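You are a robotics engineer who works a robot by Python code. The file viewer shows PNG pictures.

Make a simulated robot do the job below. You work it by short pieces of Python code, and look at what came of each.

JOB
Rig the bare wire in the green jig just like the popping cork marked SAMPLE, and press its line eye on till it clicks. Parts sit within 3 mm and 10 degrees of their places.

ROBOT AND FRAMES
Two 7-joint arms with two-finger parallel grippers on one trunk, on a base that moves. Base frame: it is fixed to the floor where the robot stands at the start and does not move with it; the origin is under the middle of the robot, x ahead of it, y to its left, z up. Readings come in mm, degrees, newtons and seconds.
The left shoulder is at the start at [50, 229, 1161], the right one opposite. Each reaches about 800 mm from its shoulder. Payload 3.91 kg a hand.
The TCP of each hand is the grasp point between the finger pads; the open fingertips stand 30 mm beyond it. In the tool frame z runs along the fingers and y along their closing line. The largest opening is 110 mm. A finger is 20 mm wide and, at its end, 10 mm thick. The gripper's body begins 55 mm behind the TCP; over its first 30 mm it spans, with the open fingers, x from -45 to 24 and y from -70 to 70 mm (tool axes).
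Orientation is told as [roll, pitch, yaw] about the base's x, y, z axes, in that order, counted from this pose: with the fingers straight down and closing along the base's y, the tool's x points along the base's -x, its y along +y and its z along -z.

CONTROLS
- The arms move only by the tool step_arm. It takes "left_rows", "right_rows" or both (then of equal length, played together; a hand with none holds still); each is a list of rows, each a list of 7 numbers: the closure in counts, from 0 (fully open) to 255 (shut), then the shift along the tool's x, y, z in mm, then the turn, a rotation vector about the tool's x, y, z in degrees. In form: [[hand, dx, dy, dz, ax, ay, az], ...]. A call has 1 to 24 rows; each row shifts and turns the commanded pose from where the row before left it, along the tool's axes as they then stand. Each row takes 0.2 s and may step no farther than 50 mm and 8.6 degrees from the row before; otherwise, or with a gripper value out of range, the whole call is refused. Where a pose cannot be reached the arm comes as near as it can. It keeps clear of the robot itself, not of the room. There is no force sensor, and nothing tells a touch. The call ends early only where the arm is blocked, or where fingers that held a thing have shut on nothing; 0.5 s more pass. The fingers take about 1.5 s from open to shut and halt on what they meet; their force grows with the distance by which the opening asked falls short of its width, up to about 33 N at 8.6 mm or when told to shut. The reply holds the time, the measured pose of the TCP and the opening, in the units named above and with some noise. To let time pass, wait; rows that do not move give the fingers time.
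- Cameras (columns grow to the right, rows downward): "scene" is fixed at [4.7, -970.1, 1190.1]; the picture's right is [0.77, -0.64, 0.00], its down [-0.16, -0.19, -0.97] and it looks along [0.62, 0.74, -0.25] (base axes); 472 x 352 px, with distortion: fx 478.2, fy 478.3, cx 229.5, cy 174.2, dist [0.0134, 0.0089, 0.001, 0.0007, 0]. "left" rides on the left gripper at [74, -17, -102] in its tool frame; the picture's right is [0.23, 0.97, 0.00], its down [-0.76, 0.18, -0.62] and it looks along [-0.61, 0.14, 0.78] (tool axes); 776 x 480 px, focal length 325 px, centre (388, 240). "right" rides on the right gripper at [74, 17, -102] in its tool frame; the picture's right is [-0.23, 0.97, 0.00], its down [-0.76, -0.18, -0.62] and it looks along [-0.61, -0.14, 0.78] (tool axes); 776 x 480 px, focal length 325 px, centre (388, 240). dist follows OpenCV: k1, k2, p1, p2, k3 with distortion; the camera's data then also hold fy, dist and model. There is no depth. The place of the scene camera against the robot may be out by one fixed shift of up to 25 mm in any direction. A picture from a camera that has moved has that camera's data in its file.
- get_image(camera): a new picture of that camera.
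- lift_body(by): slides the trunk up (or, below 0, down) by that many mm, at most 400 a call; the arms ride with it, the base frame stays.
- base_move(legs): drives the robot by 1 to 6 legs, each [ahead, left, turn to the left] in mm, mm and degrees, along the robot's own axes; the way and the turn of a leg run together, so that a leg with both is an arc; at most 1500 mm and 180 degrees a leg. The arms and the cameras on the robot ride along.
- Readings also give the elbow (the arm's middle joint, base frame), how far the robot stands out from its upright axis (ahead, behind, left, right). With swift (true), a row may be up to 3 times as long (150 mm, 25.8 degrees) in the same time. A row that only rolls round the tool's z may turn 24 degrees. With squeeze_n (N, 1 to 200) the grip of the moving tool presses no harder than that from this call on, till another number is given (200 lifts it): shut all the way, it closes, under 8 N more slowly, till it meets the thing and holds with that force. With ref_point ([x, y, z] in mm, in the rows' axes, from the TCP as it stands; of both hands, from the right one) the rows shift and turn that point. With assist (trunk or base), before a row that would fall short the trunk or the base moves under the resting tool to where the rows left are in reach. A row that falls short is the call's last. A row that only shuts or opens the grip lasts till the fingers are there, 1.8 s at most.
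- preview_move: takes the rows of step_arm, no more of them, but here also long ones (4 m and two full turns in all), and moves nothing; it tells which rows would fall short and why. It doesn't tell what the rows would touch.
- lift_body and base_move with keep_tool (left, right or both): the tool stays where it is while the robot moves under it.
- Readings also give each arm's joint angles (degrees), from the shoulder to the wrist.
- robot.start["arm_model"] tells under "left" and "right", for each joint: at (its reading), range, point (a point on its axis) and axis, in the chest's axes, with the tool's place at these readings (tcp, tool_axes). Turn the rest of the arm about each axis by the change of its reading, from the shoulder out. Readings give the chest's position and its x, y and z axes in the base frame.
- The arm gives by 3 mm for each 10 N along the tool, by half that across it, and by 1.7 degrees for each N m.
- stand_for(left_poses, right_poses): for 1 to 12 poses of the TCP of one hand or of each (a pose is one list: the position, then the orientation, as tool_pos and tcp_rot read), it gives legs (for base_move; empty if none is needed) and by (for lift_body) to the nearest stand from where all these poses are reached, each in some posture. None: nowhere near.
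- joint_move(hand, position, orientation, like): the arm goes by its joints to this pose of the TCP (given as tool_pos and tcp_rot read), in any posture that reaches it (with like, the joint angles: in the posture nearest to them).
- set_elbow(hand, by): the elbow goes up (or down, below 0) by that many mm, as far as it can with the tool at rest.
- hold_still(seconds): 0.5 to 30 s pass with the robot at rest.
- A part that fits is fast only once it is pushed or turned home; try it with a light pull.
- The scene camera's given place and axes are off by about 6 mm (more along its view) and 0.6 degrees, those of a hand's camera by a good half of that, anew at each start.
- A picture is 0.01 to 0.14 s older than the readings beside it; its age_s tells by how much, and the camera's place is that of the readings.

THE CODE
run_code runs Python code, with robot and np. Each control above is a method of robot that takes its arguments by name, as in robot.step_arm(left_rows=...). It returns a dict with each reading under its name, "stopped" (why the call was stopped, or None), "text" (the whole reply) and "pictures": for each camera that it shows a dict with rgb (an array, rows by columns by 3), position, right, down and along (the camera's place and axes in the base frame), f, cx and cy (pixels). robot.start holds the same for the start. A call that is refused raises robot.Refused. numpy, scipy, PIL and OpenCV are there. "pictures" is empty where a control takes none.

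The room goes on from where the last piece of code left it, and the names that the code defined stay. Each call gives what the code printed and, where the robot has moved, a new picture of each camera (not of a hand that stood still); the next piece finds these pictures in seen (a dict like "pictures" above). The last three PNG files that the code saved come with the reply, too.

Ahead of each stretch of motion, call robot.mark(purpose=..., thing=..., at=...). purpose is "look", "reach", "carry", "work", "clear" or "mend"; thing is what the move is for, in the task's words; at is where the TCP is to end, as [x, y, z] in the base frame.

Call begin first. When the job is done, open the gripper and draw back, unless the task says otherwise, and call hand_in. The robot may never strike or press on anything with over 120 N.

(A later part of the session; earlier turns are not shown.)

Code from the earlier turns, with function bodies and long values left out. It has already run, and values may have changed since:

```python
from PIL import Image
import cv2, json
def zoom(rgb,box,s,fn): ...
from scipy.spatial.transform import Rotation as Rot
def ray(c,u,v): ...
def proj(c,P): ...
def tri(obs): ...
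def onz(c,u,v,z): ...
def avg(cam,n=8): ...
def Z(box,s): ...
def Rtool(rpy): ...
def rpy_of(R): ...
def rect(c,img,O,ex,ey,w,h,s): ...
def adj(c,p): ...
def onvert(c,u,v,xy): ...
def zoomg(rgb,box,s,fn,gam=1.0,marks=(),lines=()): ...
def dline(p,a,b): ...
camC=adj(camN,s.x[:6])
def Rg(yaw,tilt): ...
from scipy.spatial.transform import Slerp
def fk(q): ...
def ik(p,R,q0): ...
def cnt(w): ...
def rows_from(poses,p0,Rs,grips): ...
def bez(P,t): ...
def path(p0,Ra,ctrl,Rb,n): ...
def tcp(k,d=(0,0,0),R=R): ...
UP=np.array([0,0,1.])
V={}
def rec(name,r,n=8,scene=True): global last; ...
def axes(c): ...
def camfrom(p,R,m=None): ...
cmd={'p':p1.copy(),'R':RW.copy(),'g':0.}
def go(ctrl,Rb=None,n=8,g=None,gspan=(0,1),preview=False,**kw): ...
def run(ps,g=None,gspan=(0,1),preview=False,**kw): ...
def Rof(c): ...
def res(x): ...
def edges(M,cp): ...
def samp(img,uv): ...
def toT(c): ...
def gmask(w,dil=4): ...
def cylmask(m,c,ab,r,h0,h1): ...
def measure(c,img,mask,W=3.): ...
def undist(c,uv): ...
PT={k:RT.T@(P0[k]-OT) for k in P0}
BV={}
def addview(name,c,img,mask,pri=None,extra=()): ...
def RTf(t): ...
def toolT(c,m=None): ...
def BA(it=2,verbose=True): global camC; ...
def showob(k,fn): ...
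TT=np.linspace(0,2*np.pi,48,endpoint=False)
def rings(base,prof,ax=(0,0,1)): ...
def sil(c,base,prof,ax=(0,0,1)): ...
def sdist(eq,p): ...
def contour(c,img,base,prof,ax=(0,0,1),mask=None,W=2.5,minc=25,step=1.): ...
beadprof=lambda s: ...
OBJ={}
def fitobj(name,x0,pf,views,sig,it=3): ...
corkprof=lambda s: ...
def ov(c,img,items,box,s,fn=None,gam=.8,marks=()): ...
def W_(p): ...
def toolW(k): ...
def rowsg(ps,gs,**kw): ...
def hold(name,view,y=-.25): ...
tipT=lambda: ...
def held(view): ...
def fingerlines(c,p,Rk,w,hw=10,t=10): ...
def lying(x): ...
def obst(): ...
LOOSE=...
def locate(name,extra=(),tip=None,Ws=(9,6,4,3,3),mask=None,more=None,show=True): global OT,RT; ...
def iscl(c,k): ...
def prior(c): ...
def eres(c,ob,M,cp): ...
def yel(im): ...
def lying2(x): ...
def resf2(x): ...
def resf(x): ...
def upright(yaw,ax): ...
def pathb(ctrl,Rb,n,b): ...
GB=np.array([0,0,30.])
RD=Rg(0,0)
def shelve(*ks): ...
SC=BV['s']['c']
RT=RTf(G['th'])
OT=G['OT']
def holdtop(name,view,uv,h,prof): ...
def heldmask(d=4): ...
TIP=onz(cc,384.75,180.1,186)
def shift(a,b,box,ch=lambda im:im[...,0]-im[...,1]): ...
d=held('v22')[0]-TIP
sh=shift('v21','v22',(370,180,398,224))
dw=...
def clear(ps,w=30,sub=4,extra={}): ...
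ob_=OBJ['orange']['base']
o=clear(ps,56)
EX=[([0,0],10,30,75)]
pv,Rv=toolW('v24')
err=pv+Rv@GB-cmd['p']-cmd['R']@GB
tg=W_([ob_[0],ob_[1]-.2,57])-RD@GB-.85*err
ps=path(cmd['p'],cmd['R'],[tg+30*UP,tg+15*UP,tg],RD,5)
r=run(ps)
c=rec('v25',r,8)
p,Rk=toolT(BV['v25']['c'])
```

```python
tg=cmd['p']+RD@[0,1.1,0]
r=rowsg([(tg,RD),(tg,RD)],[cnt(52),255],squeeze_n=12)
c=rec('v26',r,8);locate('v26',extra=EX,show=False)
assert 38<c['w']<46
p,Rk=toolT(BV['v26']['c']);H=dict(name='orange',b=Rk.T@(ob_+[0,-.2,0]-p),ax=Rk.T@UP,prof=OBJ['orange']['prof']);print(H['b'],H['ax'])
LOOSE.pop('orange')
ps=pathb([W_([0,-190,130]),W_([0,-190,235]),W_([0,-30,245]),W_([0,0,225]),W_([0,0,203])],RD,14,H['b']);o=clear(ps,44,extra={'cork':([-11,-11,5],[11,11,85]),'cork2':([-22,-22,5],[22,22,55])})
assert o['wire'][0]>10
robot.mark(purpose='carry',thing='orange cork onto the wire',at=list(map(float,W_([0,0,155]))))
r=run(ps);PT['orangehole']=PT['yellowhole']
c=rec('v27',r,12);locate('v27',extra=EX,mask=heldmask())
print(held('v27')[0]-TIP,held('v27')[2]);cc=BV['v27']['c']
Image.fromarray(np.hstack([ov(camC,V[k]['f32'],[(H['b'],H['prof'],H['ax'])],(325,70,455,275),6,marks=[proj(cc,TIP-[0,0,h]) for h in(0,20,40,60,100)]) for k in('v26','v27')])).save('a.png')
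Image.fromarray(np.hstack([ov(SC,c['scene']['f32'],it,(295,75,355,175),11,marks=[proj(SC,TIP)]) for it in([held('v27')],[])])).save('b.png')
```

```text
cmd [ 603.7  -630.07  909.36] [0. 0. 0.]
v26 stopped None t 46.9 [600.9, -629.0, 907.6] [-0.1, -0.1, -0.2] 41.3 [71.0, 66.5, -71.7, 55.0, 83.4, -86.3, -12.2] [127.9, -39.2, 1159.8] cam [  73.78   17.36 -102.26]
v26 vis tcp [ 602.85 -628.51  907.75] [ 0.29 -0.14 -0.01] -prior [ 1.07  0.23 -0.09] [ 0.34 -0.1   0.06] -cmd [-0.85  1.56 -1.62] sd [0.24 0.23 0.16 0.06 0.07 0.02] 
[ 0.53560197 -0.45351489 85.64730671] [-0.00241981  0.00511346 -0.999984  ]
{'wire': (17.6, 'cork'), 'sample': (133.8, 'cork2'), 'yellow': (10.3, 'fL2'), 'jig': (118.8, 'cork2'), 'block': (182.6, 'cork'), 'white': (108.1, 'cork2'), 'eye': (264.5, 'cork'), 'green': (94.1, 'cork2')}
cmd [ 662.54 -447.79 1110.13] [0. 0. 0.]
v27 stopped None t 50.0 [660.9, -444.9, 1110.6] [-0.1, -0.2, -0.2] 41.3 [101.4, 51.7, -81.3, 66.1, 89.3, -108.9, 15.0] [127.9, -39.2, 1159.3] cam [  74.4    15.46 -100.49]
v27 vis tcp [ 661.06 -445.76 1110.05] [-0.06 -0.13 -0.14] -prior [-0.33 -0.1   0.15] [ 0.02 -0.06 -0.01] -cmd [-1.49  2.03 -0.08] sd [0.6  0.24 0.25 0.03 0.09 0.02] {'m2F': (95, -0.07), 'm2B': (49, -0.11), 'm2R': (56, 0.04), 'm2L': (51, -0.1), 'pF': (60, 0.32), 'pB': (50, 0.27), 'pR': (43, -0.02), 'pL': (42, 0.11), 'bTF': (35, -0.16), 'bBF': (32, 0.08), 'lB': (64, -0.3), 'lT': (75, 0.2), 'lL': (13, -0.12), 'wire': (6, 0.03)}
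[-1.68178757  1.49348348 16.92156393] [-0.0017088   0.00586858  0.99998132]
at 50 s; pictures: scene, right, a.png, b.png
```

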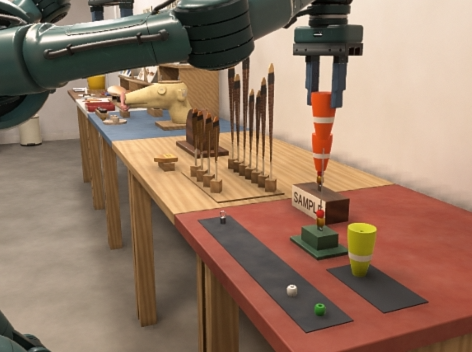

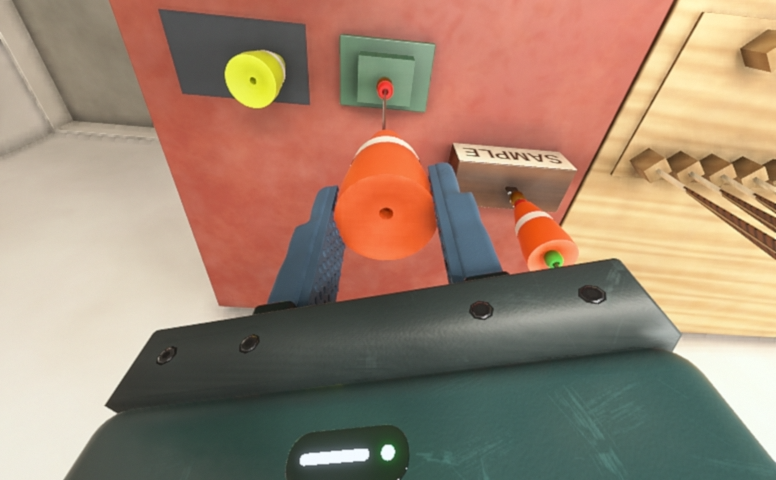

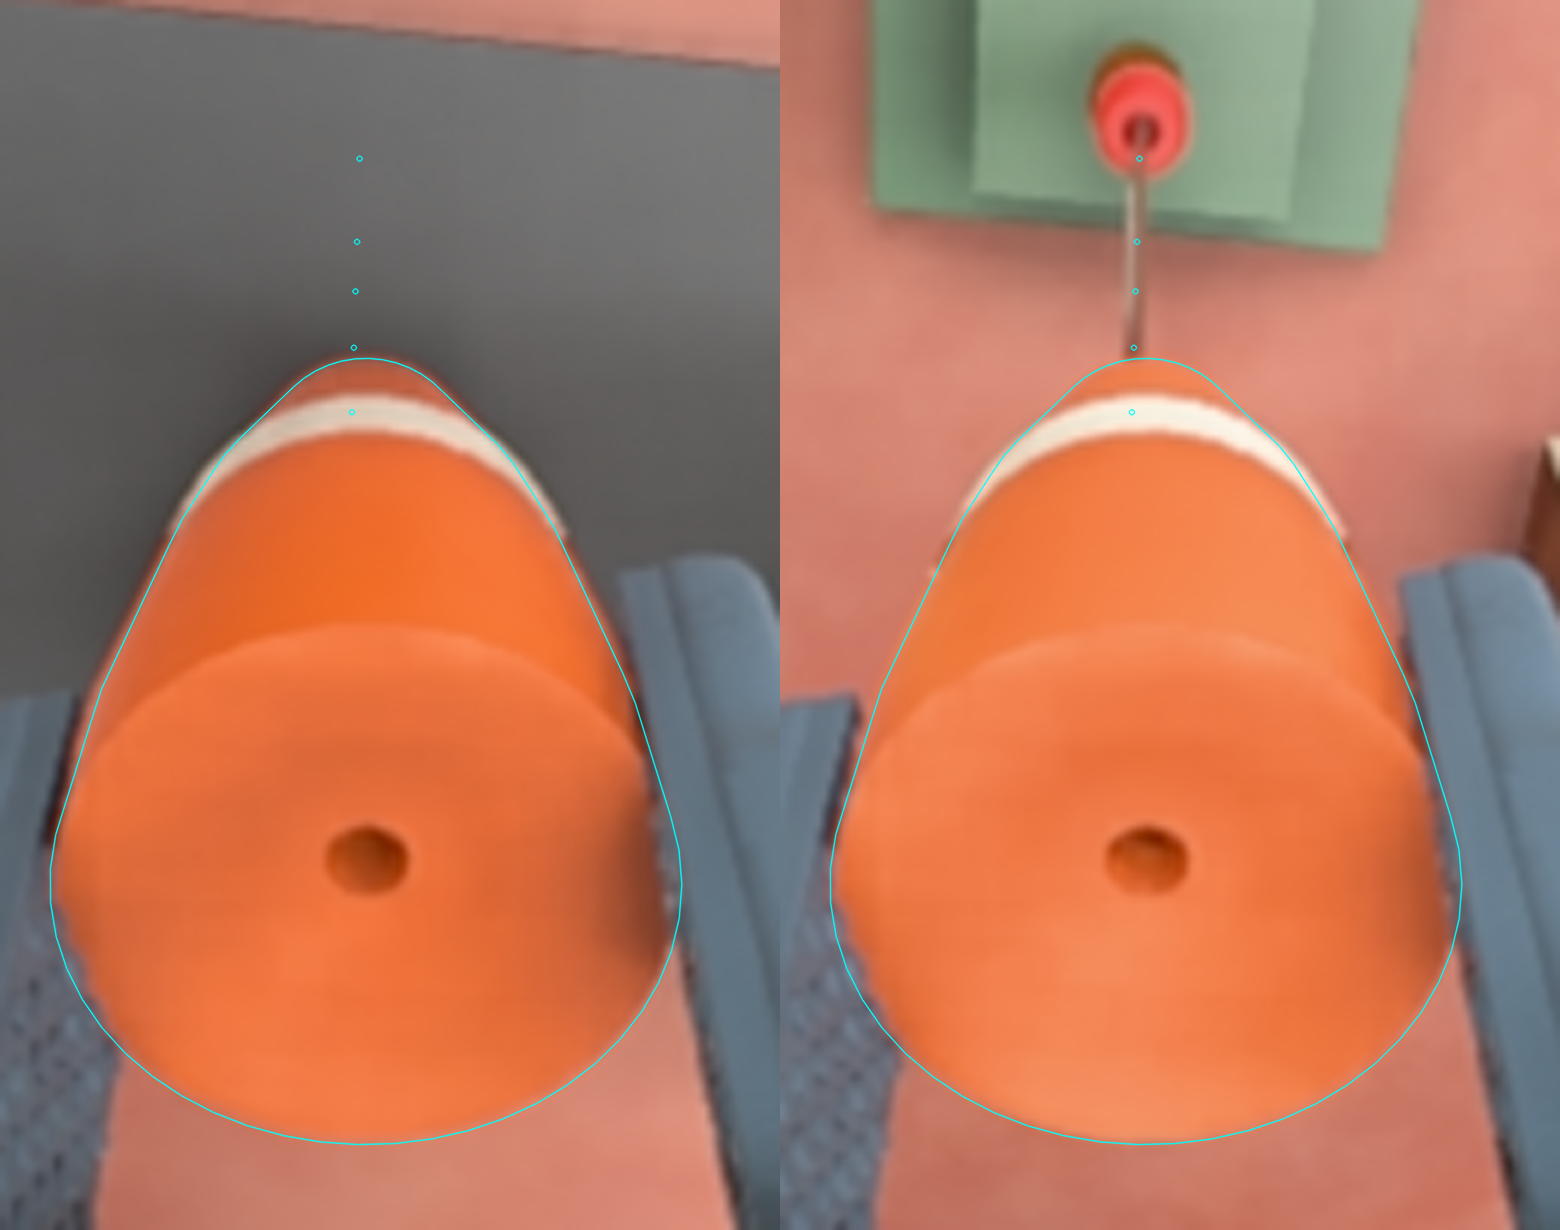

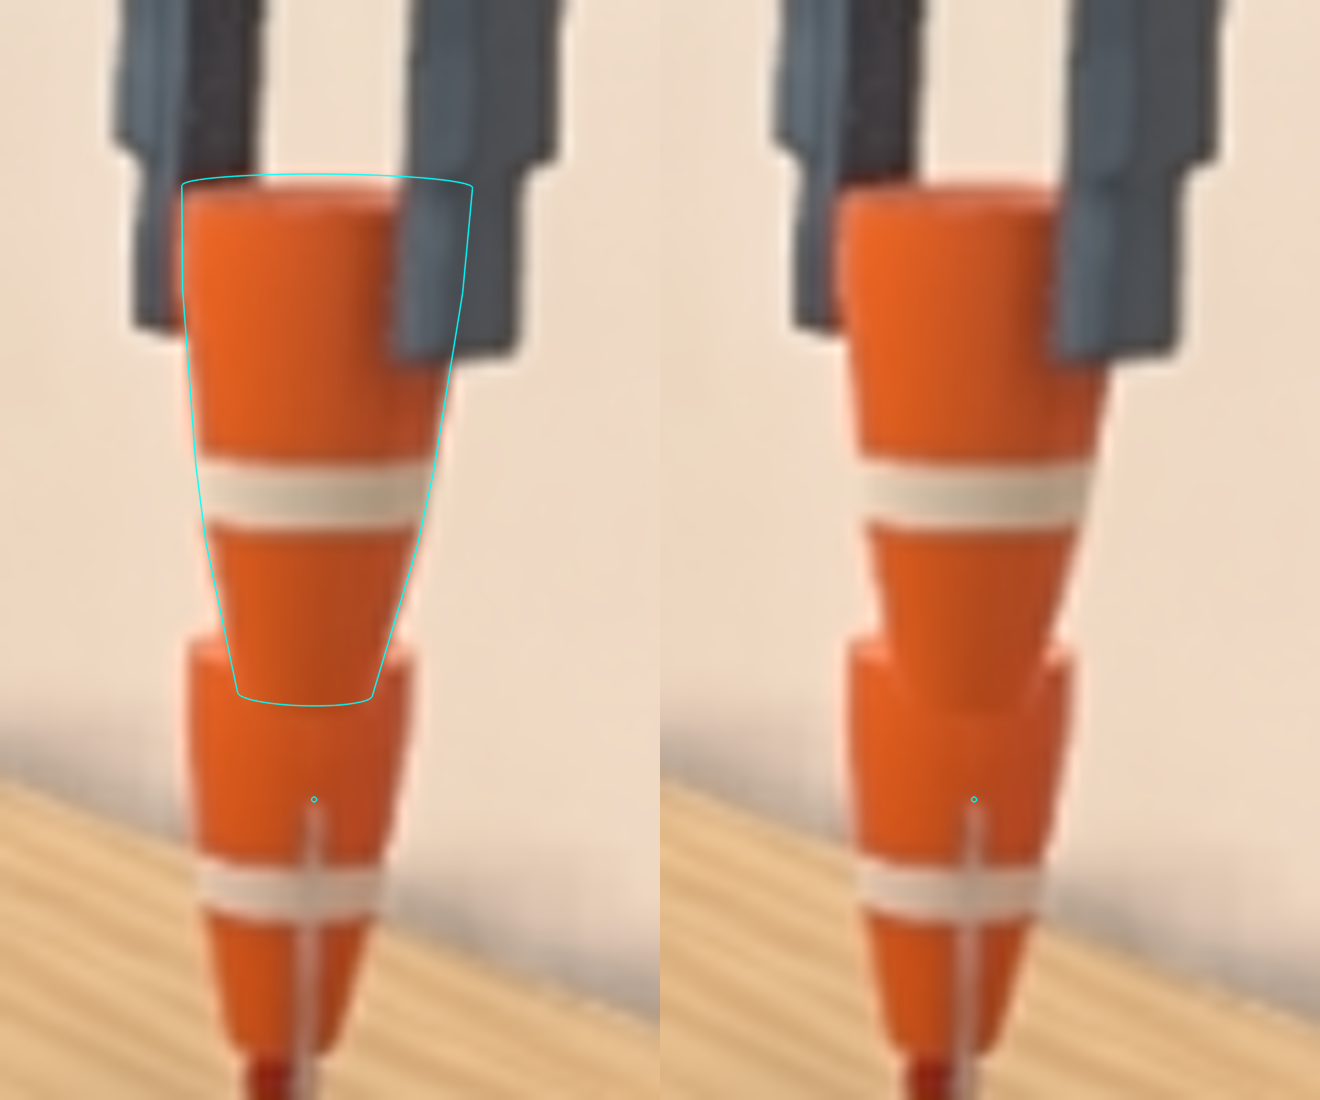

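```python
d=TIP-held('v27')[0];dw=RT@np.r_[d[:2],0]
r=go([cmd['p']+dw-4*UP,cmd['p']+dw-8*UP,cmd['p']+dw+(d[2]+2)*UP],n=4)
c=rec('v28',r,12);locate('v28',extra=EX,mask=heldmask(),show=False)
print(held('v28')[0]-TIP);cc=BV['v28']['c']
ov(cc,c['f32'],[held('v28')],(335,70,435,180),10,'a.png',marks=[proj(cc,TIP-[0,0,h]) for h in(0,20,40,60,100)]);
ov(SC,c['scene']['f32'],[held('v28')],(300,95,350,175),14,'b.png',marks=[proj(SC,TIP),proj(SC,TIP-[0,0,20]),proj(SC,held('v28')[0])]);
o=contour(SC,c['scene']['f32'],*held('v28'));o=o[(o[:,1]>118)&(o[:,1]<124)];e=sdist(sil(SC,*held('v28'))[1],o);print(e[o[:,0]<323].mean(),e[o[:,0]>323].mean())
```

```text
cmd [ 663.67 -449.74 1095.21] [0. 0. 0.]
v28 stopped None t 51.1 [662.7, -449.8, 1093.8] [-0.1, -0.1, -0.2] 41.3 [99.5, 52.6, -81.3, 66.9, 89.0, -107.2, 14.8] [127.9, -39.2, 1159.3] cam [  77.08   17.25 -102.86]
v28 vis tcp [ 662.59 -448.77 1094.46] [-0.07 -0.12 -0.13] -prior [0.6  0.77 0.09] [-0.12  0.    0.  ] -cmd [-1.08  0.96 -0.75] sd [0.56 0.42 0.25 0.06 0.09 0.02] 
[ 0.71553591 -0.91023049  1.32941709]
-0.34765275319417316 0.130828579266885
at 51 s; pictures: scene, right, a.png, b.png
```

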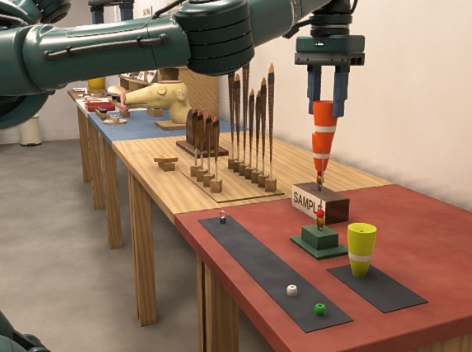

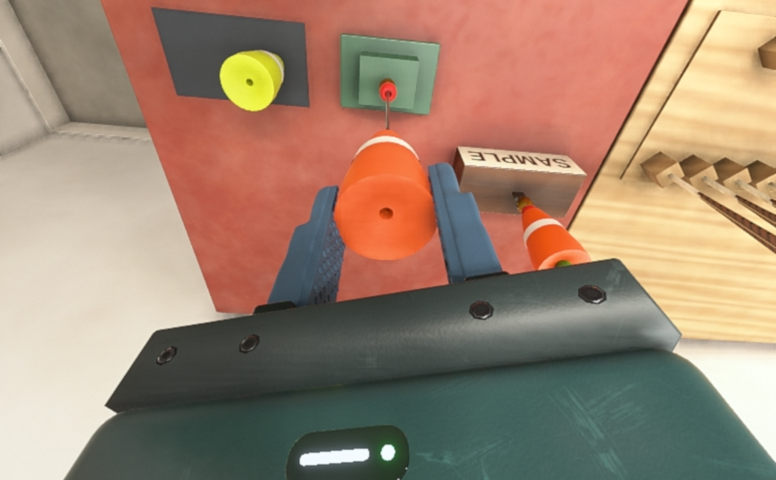

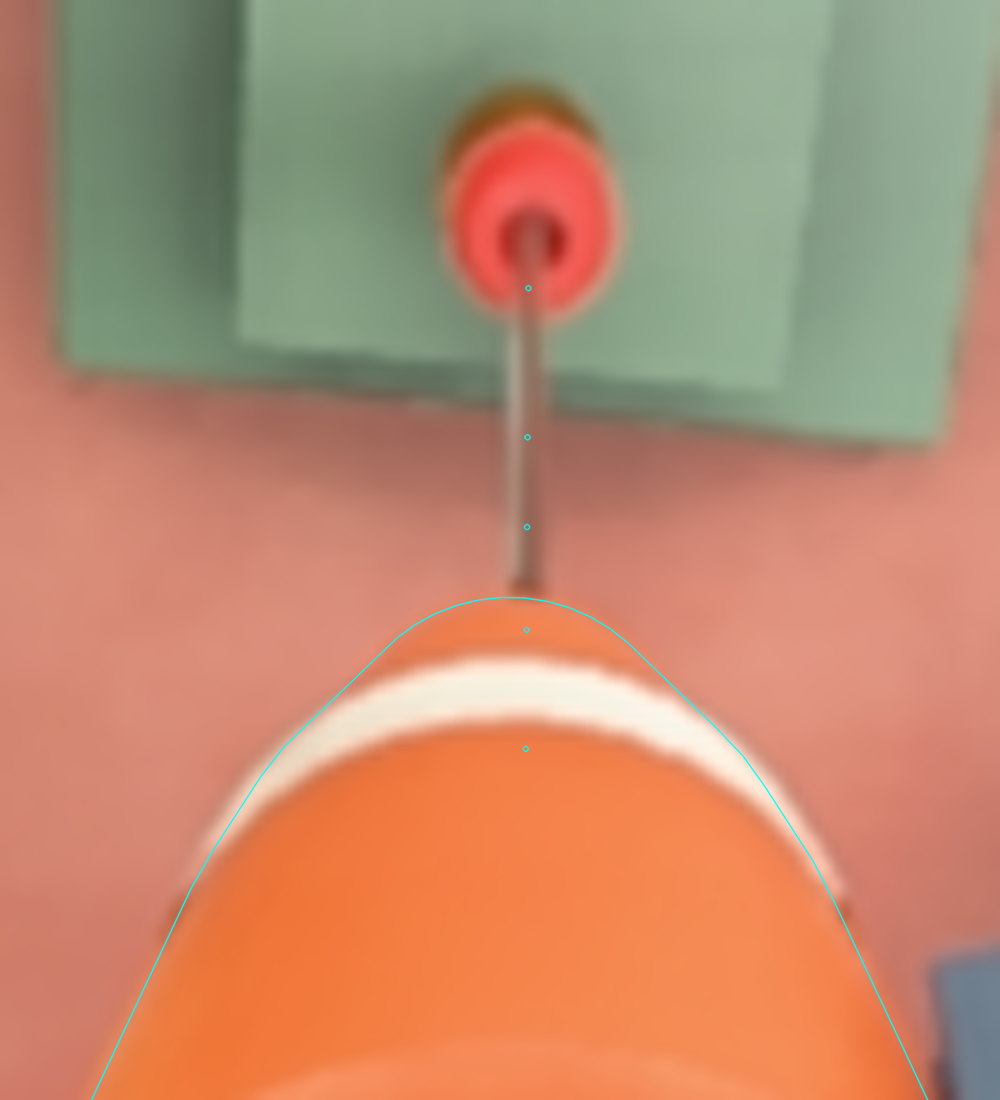

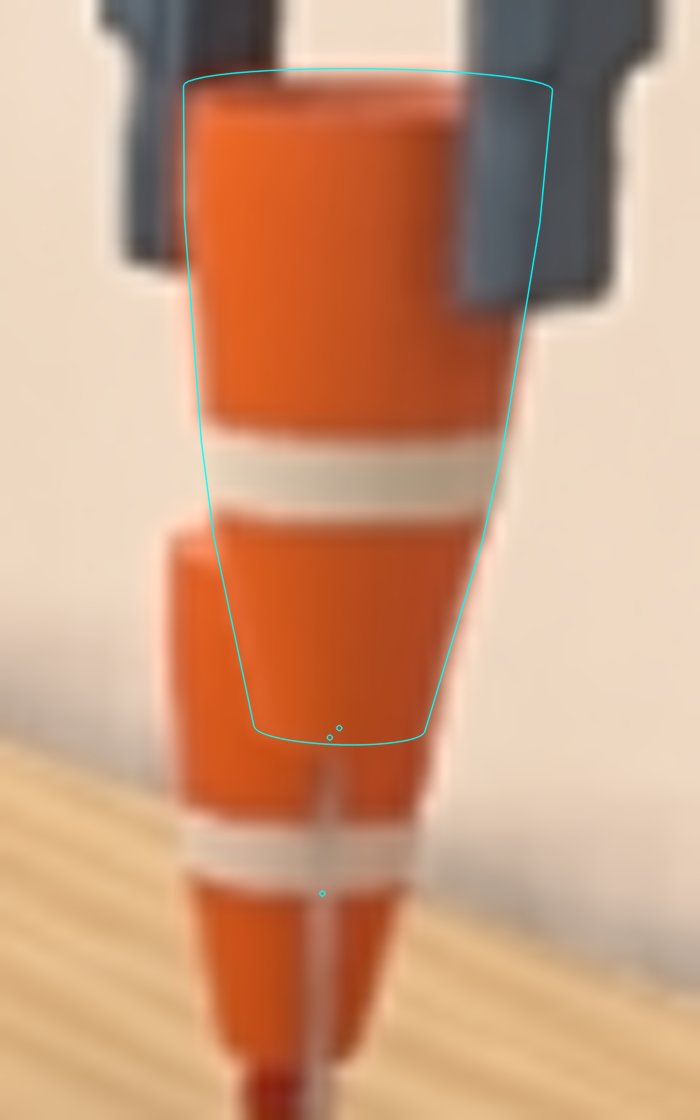

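```python
Pr,e=tri([(BV['v28']['c'],335+53.1,70+23.9),(BV['v24']['c'],716.5,203.5)]);print('red top',Pr,e)
dw=RT@np.array([-.8,.8,0]);p0=cmd['p']
r=run([(p0+dw,RD),(p0+dw-2*UP,RD),(p0+dw-5.5*UP,RD),(p0+dw-7*UP,RD)])
c=rec('v29',r,8);locate('v29',extra=EX,mask=heldmask(),show=False);d=held('v29')[0]-TIP
blue=lambda im:im[...,2]
sh=shift('v28','v29',(365,133,408,150),blue);print(d,sh,shift('v28','v29',(374,203,398,224),lambda im:im[...,0]))
if np.abs(sh[0]).max()<.4 and d[2]<-4.5:
    dw=-.6*RT@np.r_[d[:2],0]+RT@[.6,-.2,0]
    r=go([cmd['p']+dw*.5-35*UP,cmd['p']+dw-(186-72+d[2])*UP],n=11)
    c=rec('v30',r,8);locate('v30',extra=EX,mask=heldmask(),show=False);print(held('v30')[0],shift('v28','v30',(365,133,408,150),blue))
zoomg(c['scene']['f32'],(290,100,360,245),8,'a.png');
```

```text
red top [-0.36146641  0.16532442 70.76597551] [array([ 0. , -0.1]), array([-0.1,  0.2])]
cmd [ 663.16 -448.73 1088.21] [0. 0. 0.]
v29 stopped None t 52.2 [661.9, -446.2, 1085.9] [-0.1, -0.1, -0.2] 41.3 [98.6, 52.8, -81.3, 67.6, 88.9, -106.4, 15.3] [127.9, -39.2, 1159.3] cam [  74.08   16.36 -100.86]
v29 vis tcp [ 662.23 -446.94 1087.33] [-0.08 -0.11 -0.08] -prior [-0.47 -0.52  1.84] [-0.08  0.02  0.03] -cmd [-0.94  1.79 -0.88] sd [0.55 0.23 0.23 0.03 0.09 0.02] 
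[-0.20777171  0.69958491 -5.80352235] (array([0., 0.]), np.float32(0.99967253)) (array([0., 0.]), np.float32(0.99963635))
cmd [ 663.66 -449.54  980.01] [0. 0. 0.]
v30 stopped None t 54.8 [663.1, -447.7, 980.1] [-0.1, -0.1, -0.2] 41.3 [87.8, 55.7, -84.6, 72.1, 87.7, -93.1, 16.5] [127.9, -39.2, 1159.9] cam [ 76.09  17.16 -99.66]
v30 vis tcp [ 663.26 -447.78  980.41] [ 0.   -0.11 -0.14] -prior [ 0.44 -0.29  1.39] [-0.02 -0.08 -0.06] -cmd [-0.4   1.76  0.39] sd [0.3  0.18 0.16 0.03 0.07 0.02] 
[ 0.83205166  0.28968265 73.27518366] (array([0., 0.]), np.float32(0.99099946))
at 55 s; pictures: scene, right, a.png
```

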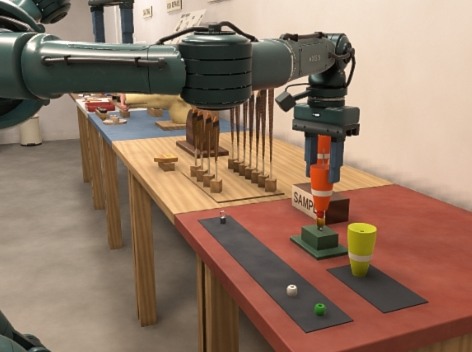

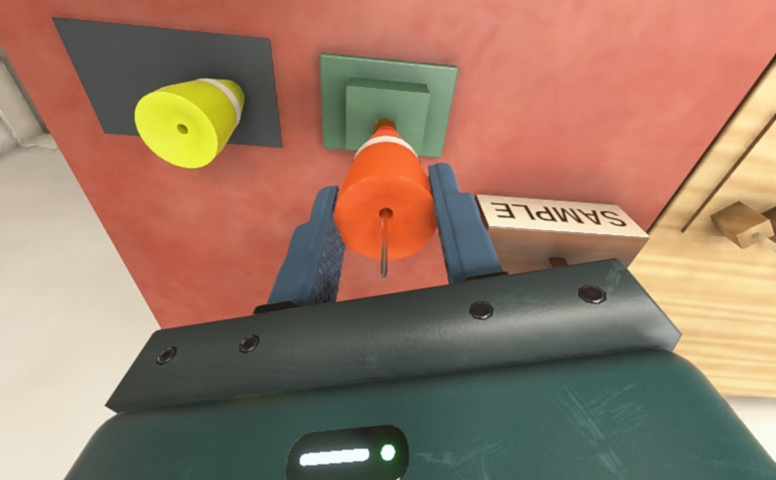

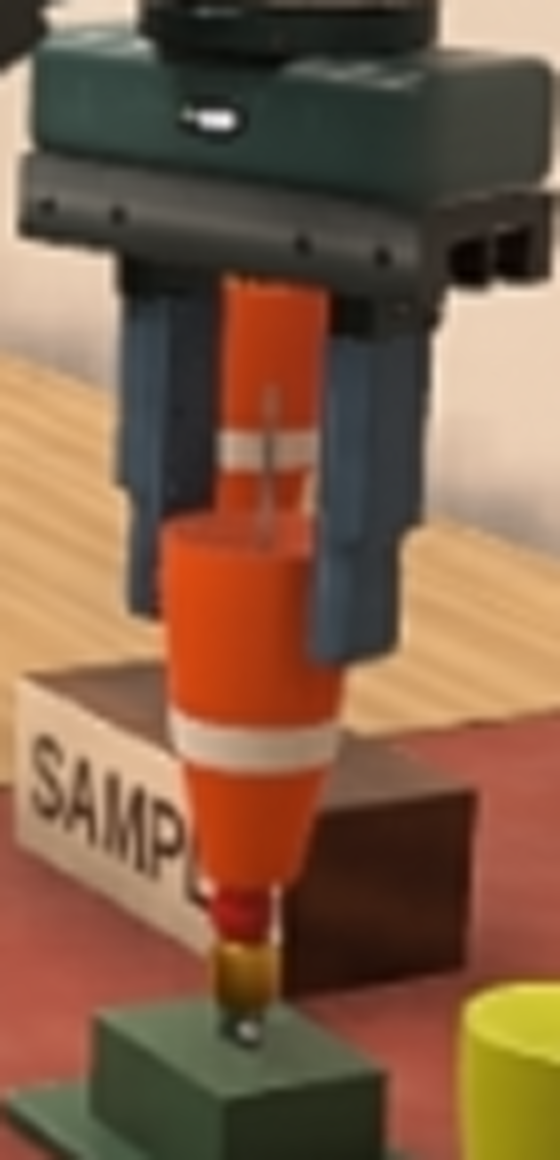

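```python
LOOSE['rig']=([[0,0,h] for h in(95,110,125,132)]+[[22*np.cos(a)*.01,0,132] for a in(0,)],22)
LOOSE['rim']=([[22*np.cos(a),22*np.sin(a),151] for a in TT[::3]],0)
fitobj('green',OBJ['green']['x'],beadprof,['v1','v2','v3','s'],np.array([5,5,5,3,2,2,2.]));gb=OBJ['green']['base']
e=W_([gb[0],gb[1],20])-[-.5,1.5,0]
ps=pathb([W_([-10,-3,215]),W_([-100,-50,200]),e+90*UP,e],RD,12,GB)
o=clear(ps,56);print([(RT.T@(p+R_@GB-OT)).round(0) for p,R_ in ps]);assert o['wire'][0]>10 and o['rim'][0]>3
robot.mark(purpose='clear',thing='orange cork',at=list(map(float,cmd['p'])))
p0=cmd['p']-1.2*UP
r=rowsg([(p0,RD),(p0,RD)],[255,cnt(57)])
robot.mark(purpose='reach',thing='green bead',at=list(map(float,e+10*UP)))
r=run(ps,g=cnt(28),gspan=(.45,.9))
EX=[([0,0],10,30,75),([0,0],24,70,153)]
c=rec('v31',r,8);locate('v31',extra=EX)
ov(BV['v31']['c'],c['f32'],[(gb,OBJ['green']['prof'])],(335,135,435,235),9,'a.png');
zoomg(c['scene']['f32'],(290,100,360,245),8,'b.png');
```

```text
green [-124.17 -199.44    0.38   12.54    7.25    5.94    3.35] {'v1': (59, 0.1, 0.15), 'v2': (97, 0.06, 0.15), 'v3': (88, -0.05, 0.09), 's': (39, -0.05, 0.23)}
{'wire': (18.2, 'lip'), 'sample': (84.2, 'body'), 'yellow': (76.0, 'fR'), 'jig': (98.0, 'fR'), 'block': (118.9, 'fL'), 'white': (18.0, 'fL'), 'eye': (200.0, 'fL'), 'green': (20.5, 'fL'), 'rig': (4.7, 'fL'), 'rim': (4.6, 'fL')}
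[array([  1.,  -1., 134.]), array([ -3.,  -3., 149.]), array([-13.,  -8., 166.]), array([-31., -22., 179.]), array([-54., -47., 179.]), array([-78., -82., 166.]), array([ -99., -122.,  139.]), array([-113., -159.,  106.]), array([-120., -184.,   72.]), array([-123., -197.,   44.]), array([-123., -200.,   26.]), array([-123., -201.,   20.])]
cmd [ 663.66 -449.54  978.81] [0. 0. 0.]
Traceback (most recent call last):
  File "code48", line 12, in <module>
    r=run(ps,g=cnt(28),gspan=(.45,.9))
  File "code12", line 14, in run
    r=robot.step_arm(right_rows=rows,**kw)
Refused: row 7 steps farther than a row can; nothing moved
at 55 s; pictures: scene, right
```

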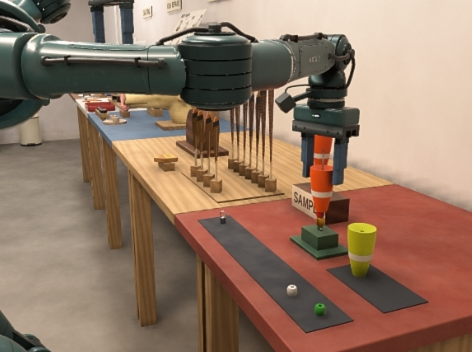

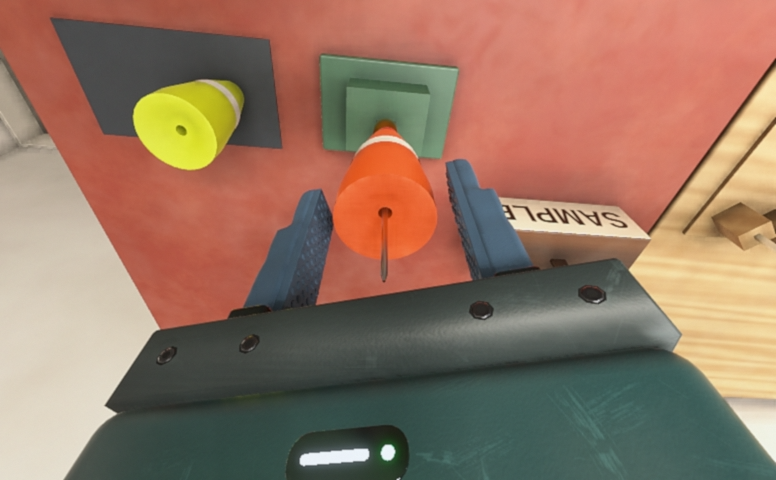

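```python
EX=[([0,0],10,30,75),([0,0],24,70,153)]
c=rec('v30b',r,8);locate('v30b',extra=EX,show=False)
e=W_([gb[0],gb[1],20])-[-.5,1.5,0]
ps=pathb([W_([-10,-3,215]),W_([-100,-50,200]),e+90*UP,e],RD,14,GB)
r=run(ps,g=cnt(28),gspan=(.45,.9))
c=rec('v31',r,8);locate('v31',extra=EX)
ov(BV['v31']['c'],c['f32'],[(gb,OBJ['green']['prof'])],(335,135,435,235),9,'a.png');
zoomg(c['scene']['f32'],(290,100,360,245),8,'b.png');
zoomg(V['v30b']['f32'],(365,255,405,295),16,'c.png',marks=[proj(BV['v30b']['c'],TIP)]);
```

```text
v30b stopped None t 55.4 [662.7, -448.5, 978.1] [-0.1, -0.1, -0.2] 57.3 [87.7, 55.8, -84.6, 72.1, 87.7, -92.9, 16.5] [127.9, -39.2, 1159.9] cam [  74.79   17.56 -100.96]
v30b vis tcp [ 662.93 -447.9   978.6 ] [-0.01 -0.13 -0.12] -prior [-0.26  0.23  0.83] [-0.    0.04 -0.01] -cmd [-0.73  1.64 -0.22] sd [0.3  0.18 0.16 0.03 0.07 0.02] 
cmd [ 482.08 -600.21  871.48] [0. 0. 0.]
v31 stopped None t 58.6 [479.9, -599.2, 870.7] [0.0, 0.0, -0.2] 30.1 [71.7, 90.3, -89.9, 90.1, 90.1, -71.9, 0.0] [127.9, -39.2, 1159.9] cam [  73.16   18.24 -100.5 ]
v31 vis tcp [ 481.98 -598.59  871.12] [ 0.15  0.1  -0.12] -prior [ 0.78 -0.08  0.99] [0.07 0.16 0.01] -cmd [-0.1   1.62 -0.36] sd [0.15 0.13 0.22 0.03 0.06 0.02] {'m1F': (296, -0.01), 'm1B': (216, -0.04), 'm1R': (62, -0.03), 'm2F': (30, 0.06), 'pL': (16, 0.04), 'lB': (8, 0.08)}
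at 59 s; pictures: scene, right, a.png, b.png, c.png
```

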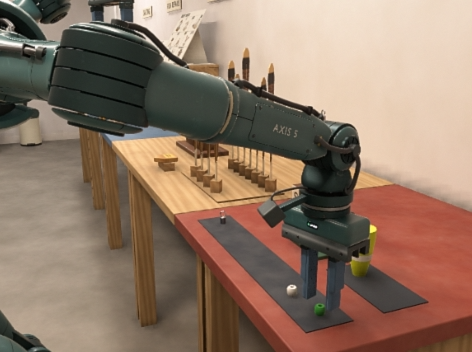

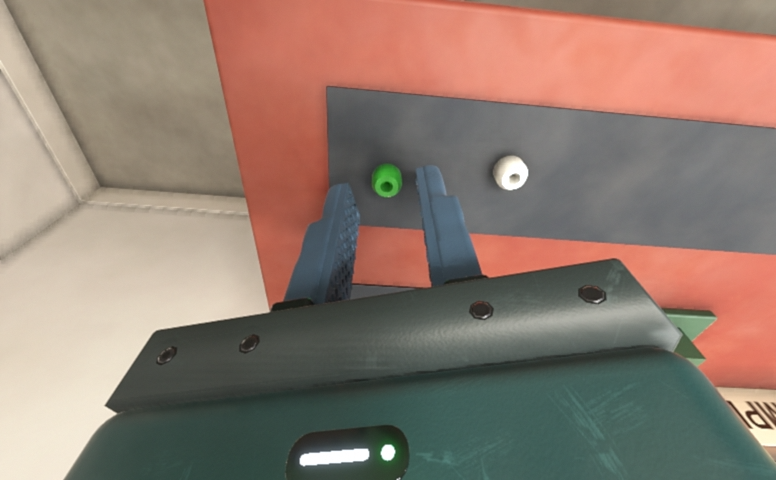

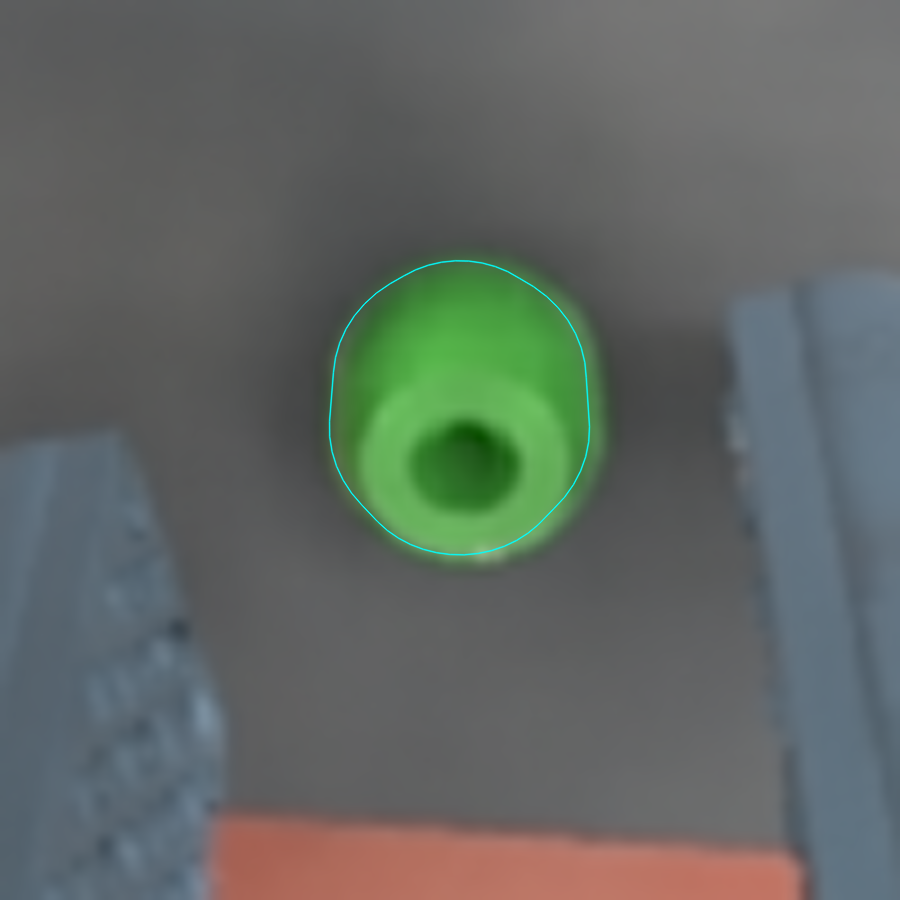

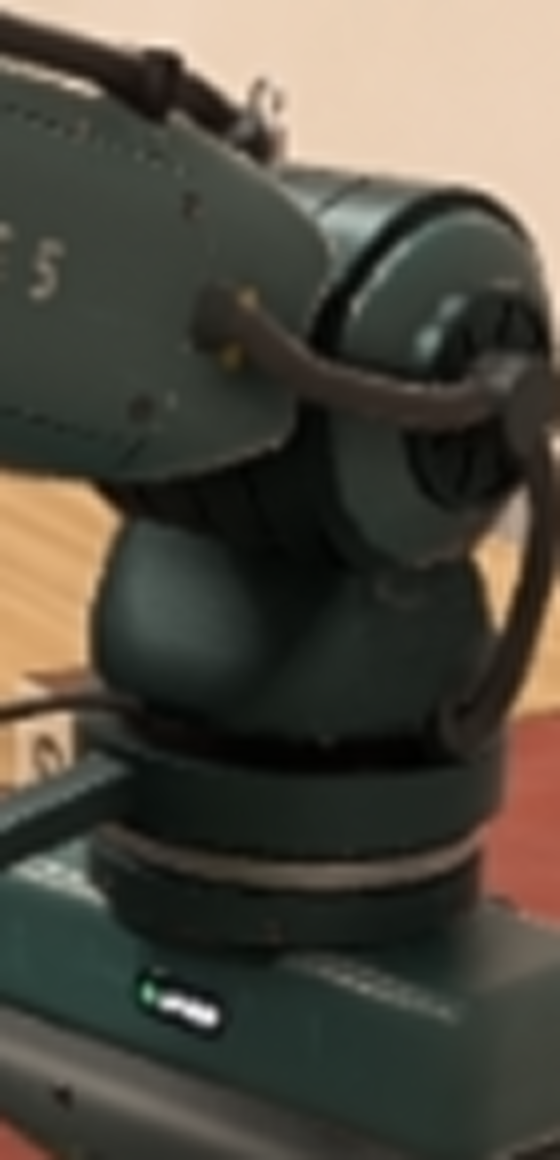

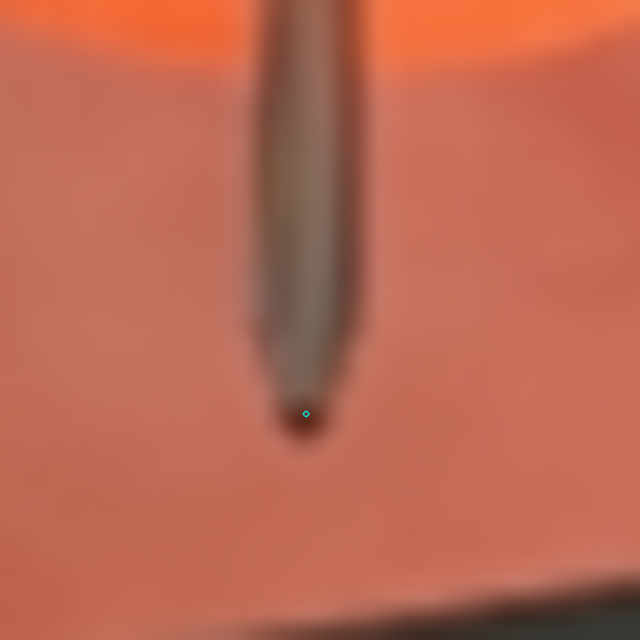

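```python
Ph=onz(BV['v31']['c'],335+465/9,135+466/9,13);print(Ph)
pv,Rv=toolW('v31');err=pv+Rv@GB-cmd['p']-cmd['R']@GB;print(err)
tg=W_(np.r_[Ph[:2],.7])-RD@GB-err
r=go([tg+8*UP,tg],n=4,g=cnt(23))
c=rec('v32',r);locate('v32',extra=EX,show=False)
p,Rk=toolT(BV['v32']['c']);bt=Rk.T@(Ph-[0,0,6.5]-p);print('bead in tool',bt,'tip h',(p+Rk@GB)[2])
if abs(bt[0])<2 and abs(bt[1])<1.5 and bt[2]<24.7:
    r=rowsg([(cmd['p'],cmd['R'])],[255],squeeze_n=10)
    c=rec('v33',r);locate('v33',extra=EX,show=False)
    Image.fromarray(np.hstack([zoomg(V[k]['f32'],(362,175,412,230),10,None,.8) for k in('v32','v33')])).save('a.png')
```

```text
[-123.92800359 -199.1070205    13.        ]
[-0.15220973  1.69569422 -0.36196129]
cmd [ 482.06 -600.16  852.55] [0. 0. 0.]
v32 stopped None t 59.7 [479.6, -598.3, 851.5] [-0.1, -0.1, -0.2] 24.1 [69.8, 89.1, -91.1, 88.8, 90.2, -68.7, -0.1] [127.5, -38.7, 1160.0] cam [  74.08   16.36 -100.86]
v32 vis tcp [ 481.56 -598.58  852.46] [ 0.02 -0.12 -0.16] -prior [ 1.24 -0.07  1.44] [ 0.03 -0.09 -0.08] -cmd [-0.51  1.58 -0.08] sd [0.27 0.19 0.39 0.05 0.13 0.03] 
bead in tool [-0.30618161  0.10964873 24.48201076] tip h 0.9813682637749039
cmd [ 482.06 -600.16  852.55] [0. 0. 0.]
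v33 stopped None t 60.9 [479.5, -597.9, 851.5] [-0.1, -0.1, -0.2] 14.1 [69.8, 89.1, -91.1, 88.9, 90.1, -68.7, 0.1] [127.6, -38.8, 1159.9] cam [  74.08   16.36 -100.86]
v33 vis tcp [ 481.46 -598.13  852.68] [ 0.03 -0.03 -0.15] -prior [1.24 0.   1.66] [ 0.05  0.01 -0.06] -cmd [-0.61  2.04  0.14] sd [0.19 0.2  0.21 0.06 0.08 0.03]
at 61 s; pictures: scene, right, a.png
```

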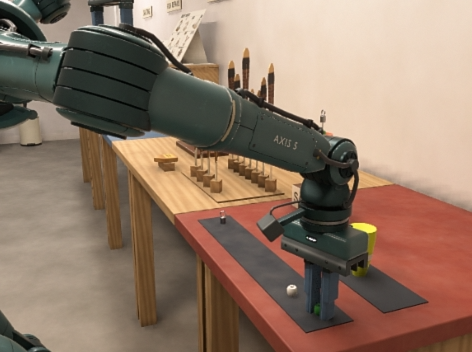

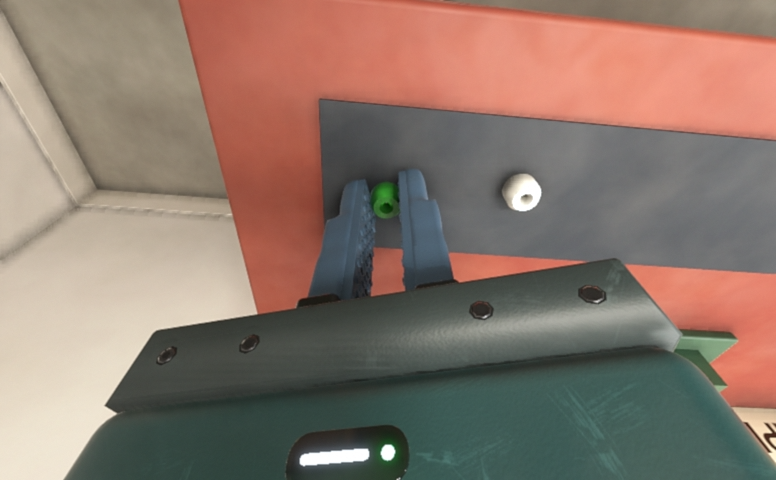

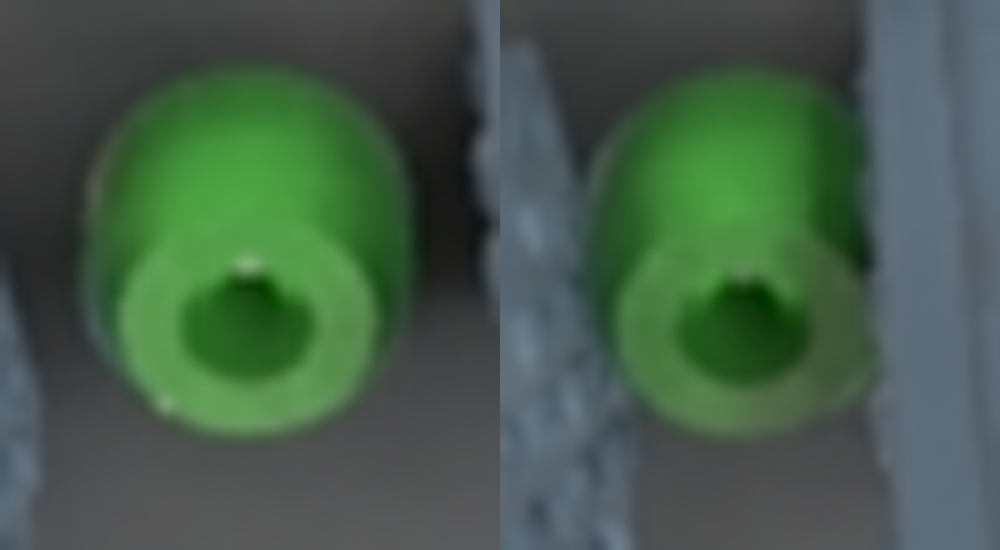

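```python
H=holdtop('green','v33',(386.3,207.9),13,beadprof([13,7.2,5.4,3.5]));LOOSE.pop('green');PT['green']=np.zeros(3)
ERR=np.array([-.3,1.4,-.6]);e=W_(TIP+[0,0,8])-ERR
ps=pathb([W_([-124,-199,40]),W_([-124,-199,230]),W_([-50,-80,235]),e+30*UP,e],RD,14,H['b']);o=clear(ps,14);assert o['wire'][0]>6 and o['yellow'][0]>10
robot.mark(purpose='carry',thing='green bead onto the wire',at=list(map(float,W_([0,0,182]))))
r=run(ps)
c=rec('v34',r,10);locate('v34',extra=EX,mask=heldmask())
print(held('v34')[0]-TIP,held('v34')[2],shift('v33','v34',(376,196,396,216),lambda im:im[...,1]));cc=BV['v34']['c']
ov(cc,c['f32'],[held('v34')],(335,90,435,230),8,'a.png',marks=[proj(cc,TIP-[0,0,h]) for h in(0,20,35)]);
```

```text
[-123.97 -198.94    0.  ] [-0.45 -0.18 31.2 ] [-0.     0.001 -1.   ]
{'wire': (11.2, 'fL'), 'sample': (100.6, 'body'), 'yellow': (72.5, 'body'), 'jig': (124.0, 'body'), 'block': (175.5, 'fL'), 'white': (32.4, 'fL2'), 'eye': (255.4, 'fL'), 'rig': (42.1, 'fL'), 'rim': (44.8, 'fR')}
Traceback (most recent call last):
  File "code51", line 6, in <module>
    r=run(ps)
  File "code12", line 14, in run
    r=robot.step_arm(right_rows=rows,**kw)
Refused: row 6 steps farther than a row can; nothing moved
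at 61 s; pictures: scene
```

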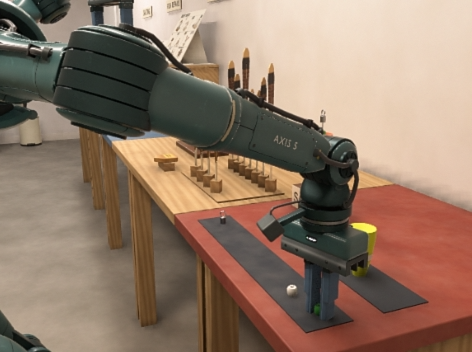

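```python
def pathn(ctrl,Rb,n,b):
    while True:
        ps=pathb(ctrl,Rb,n,b);rw=np.array(rows_from(ps,cmd['p'],cmd['R'],[0]*n))
        if np.linalg.norm(rw[:,1:4],axis=1).max()<48 and np.linalg.norm(rw[:,4:],axis=1).max()<8.4: return ps
        n+=1
ps=pathn([W_([-124,-199,100]),W_([-124,-199,220]),W_([-50,-80,235]),e+30*UP,e],RD,13,H['b']);o=clear(ps,14);assert o['wire'][0]>6 and o['yellow'][0]>10
r=run(ps)
c=rec('v34',r,10);locate('v34',extra=EX,mask=heldmask())
print(held('v34')[0]-TIP,held('v34')[2],shift('v33','v34',(376,196,396,216),lambda im:im[...,1]));cc=BV['v34']['c']
ov(cc,c['f32'],[held('v34')],(335,90,435,230),8,'a.png',marks=[proj(cc,TIP-[0,0,h]) for h in(0,20,35)]);
```

```text
{'wire': (11.2, 'fL'), 'sample': (100.6, 'body'), 'yellow': (72.6, 'body'), 'jig': (124.6, 'body'), 'block': (175.5, 'fL'), 'white': (32.9, 'fL2'), 'eye': (255.4, 'fL'), 'rig': (42.1, 'fL'), 'rim': (44.8, 'fR')}
cmd [ 661.69 -449.46 1047.28] [0. 0. 0.]
v34 stopped None t 64.0 [661.0, -448.5, 1045.6] [-0.1, -0.1, -0.2] 14.0 [92.1, 54.9, -79.2, 71.1, 87.0, -102.2, 16.3] [127.8, -39.4, 1161.5] cam [ 75.99  17.46 -99.16]
v34 vis tcp [ 660.33 -448.12 1045.24] [-0.04 -0.07 -0.15] -prior [-0.45  0.07  0.95] [-0.05 -0.01  0.  ] -cmd [-1.36  1.34 -2.04] sd [0.45 0.31 0.21 0.04 0.08 0.02] {'m2F': (113, -0.05), 'm2B': (48, -0.08), 'm2R': (66, 0.02), 'm2L': (58, -0.22), 'pF': (71, 0.89), 'pB': (13, 0.25), 'pR': (49, 0.2), 'pL': (48, 0.07), 'bTF': (42, -0.09), 'bBF': (39, -0.02), 'lB': (78, -0.22), 'lT': (87, 0.2), 'lL': (19, -0.05)}
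[-0.94400076 -0.40164459  6.55700927] [-0.00103171  0.0009977   0.99999897] (array([ 0.  , -0.75]), np.float32(0.963621))
at 64 s; pictures: scene, right, a.png
```

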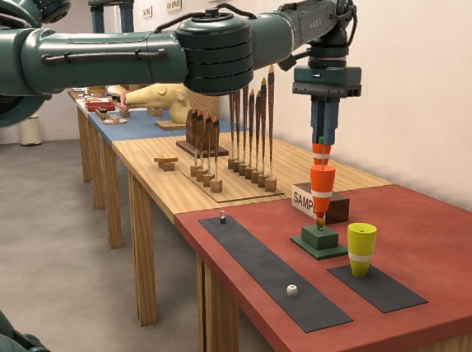

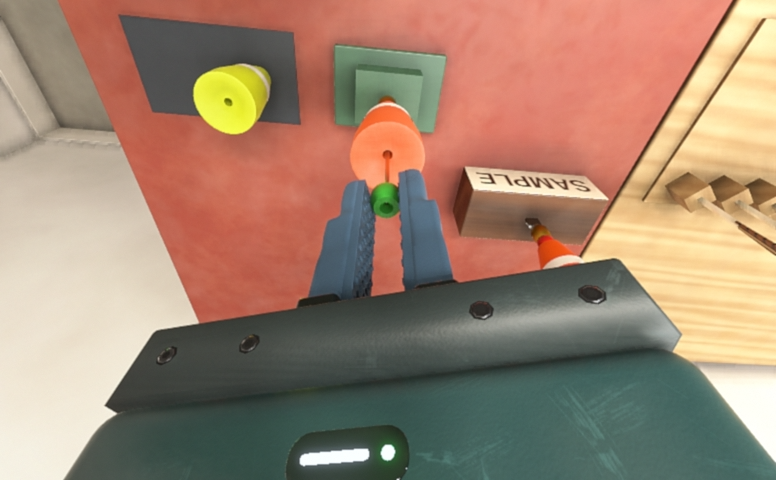

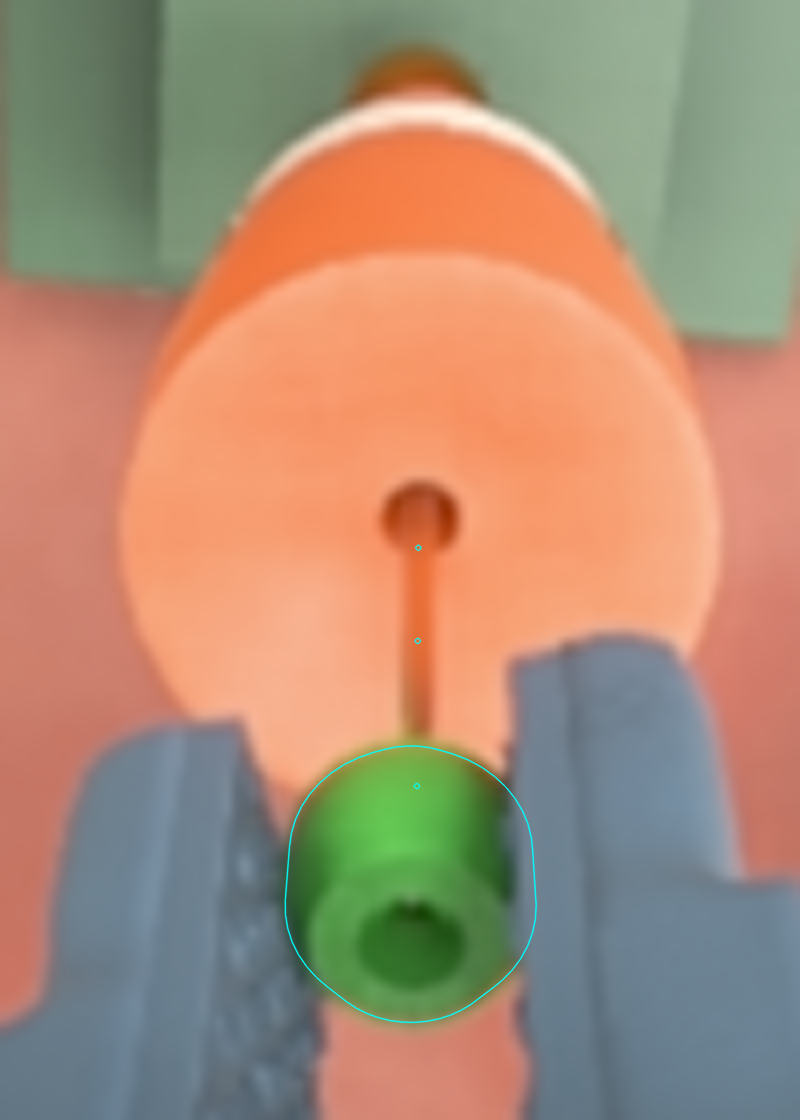

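```python
dw=RT@np.array([.9,.4,0]);p0=cmd['p']
r=run([(p0+dw*.8-2*UP,RD),(p0+dw-6*UP,RD),(p0+dw-10*UP,RD),(p0+dw-12*UP,RD)])
c=rec('v35',r,6);locate('v35',extra=EX,mask=heldmask(),show=False);d=held('v35')[0]-TIP;sh=shift('v34','v35',(376,196,396,216),lambda im:im[...,1]);print(d,sh)
if np.abs(sh[0]).max()<.6 and d[2]<-4.3:
    dw=-.7*RT@np.r_[d[:2],0]
    r=go([cmd['p']+dw-10*UP,cmd['p']+dw-(186-151+d[2])*UP],n=4)
    c=rec('v36',r,6);locate('v36',extra=EX,mask=heldmask(),show=False);print(held('v36')[0])
zoomg(c['f32'],(330,100,450,280),6,'a.png',.9);
```

```text
cmd [ 662.67 -449.36 1035.28] [0. 0. 0.]
v35 stopped None t 65.3 [662.5, -448.0, 1033.7] [-0.1, -0.1, -0.2] 14.0 [90.8, 54.9, -79.3, 71.1, 86.7, -100.9, 16.2] [127.7, -39.5, 1161.5] cam [  76.38   16.96 -101.26]
v35 vis tcp [ 662.28 -448.56 1034.26] [-0.1  -0.1  -0.16] -prior [ 0.12 -0.66  0.77] [-0.11  0.05 -0.06] -cmd [-0.38  0.8  -1.02] sd [0.42 0.28 0.2  0.04 0.08 0.02] 
[ 1.0762886  -0.23021903 -4.4162585 ] (array([0., 0.]), np.float32(0.9993251))
cmd [ 662.   -448.97 1004.7 ] [0. 0. 0.]
v36 stopped None t 66.4 [661.0, -448.2, 1004.7] [-0.1, -0.1, -0.2] 14.0 [87.3, 55.6, -79.5, 72.4, 86.0, -97.4, 16.7] [127.7, -39.5, 1161.5] cam [  74.89   18.06 -100.26]
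v36 vis tcp [ 661.28 -447.5  1004.01] [-0.03 -0.04 -0.16] -prior [-0.02  0.11  0.09] [-0.04 -0.01  0.02] -cmd [-0.72  1.48 -0.69] sd [0.35 0.22 0.18 0.04 0.07 0.02] 
[ -0.41503401   0.439058   151.3242515 ]
at 66 s; pictures: scene, right, a.png
```

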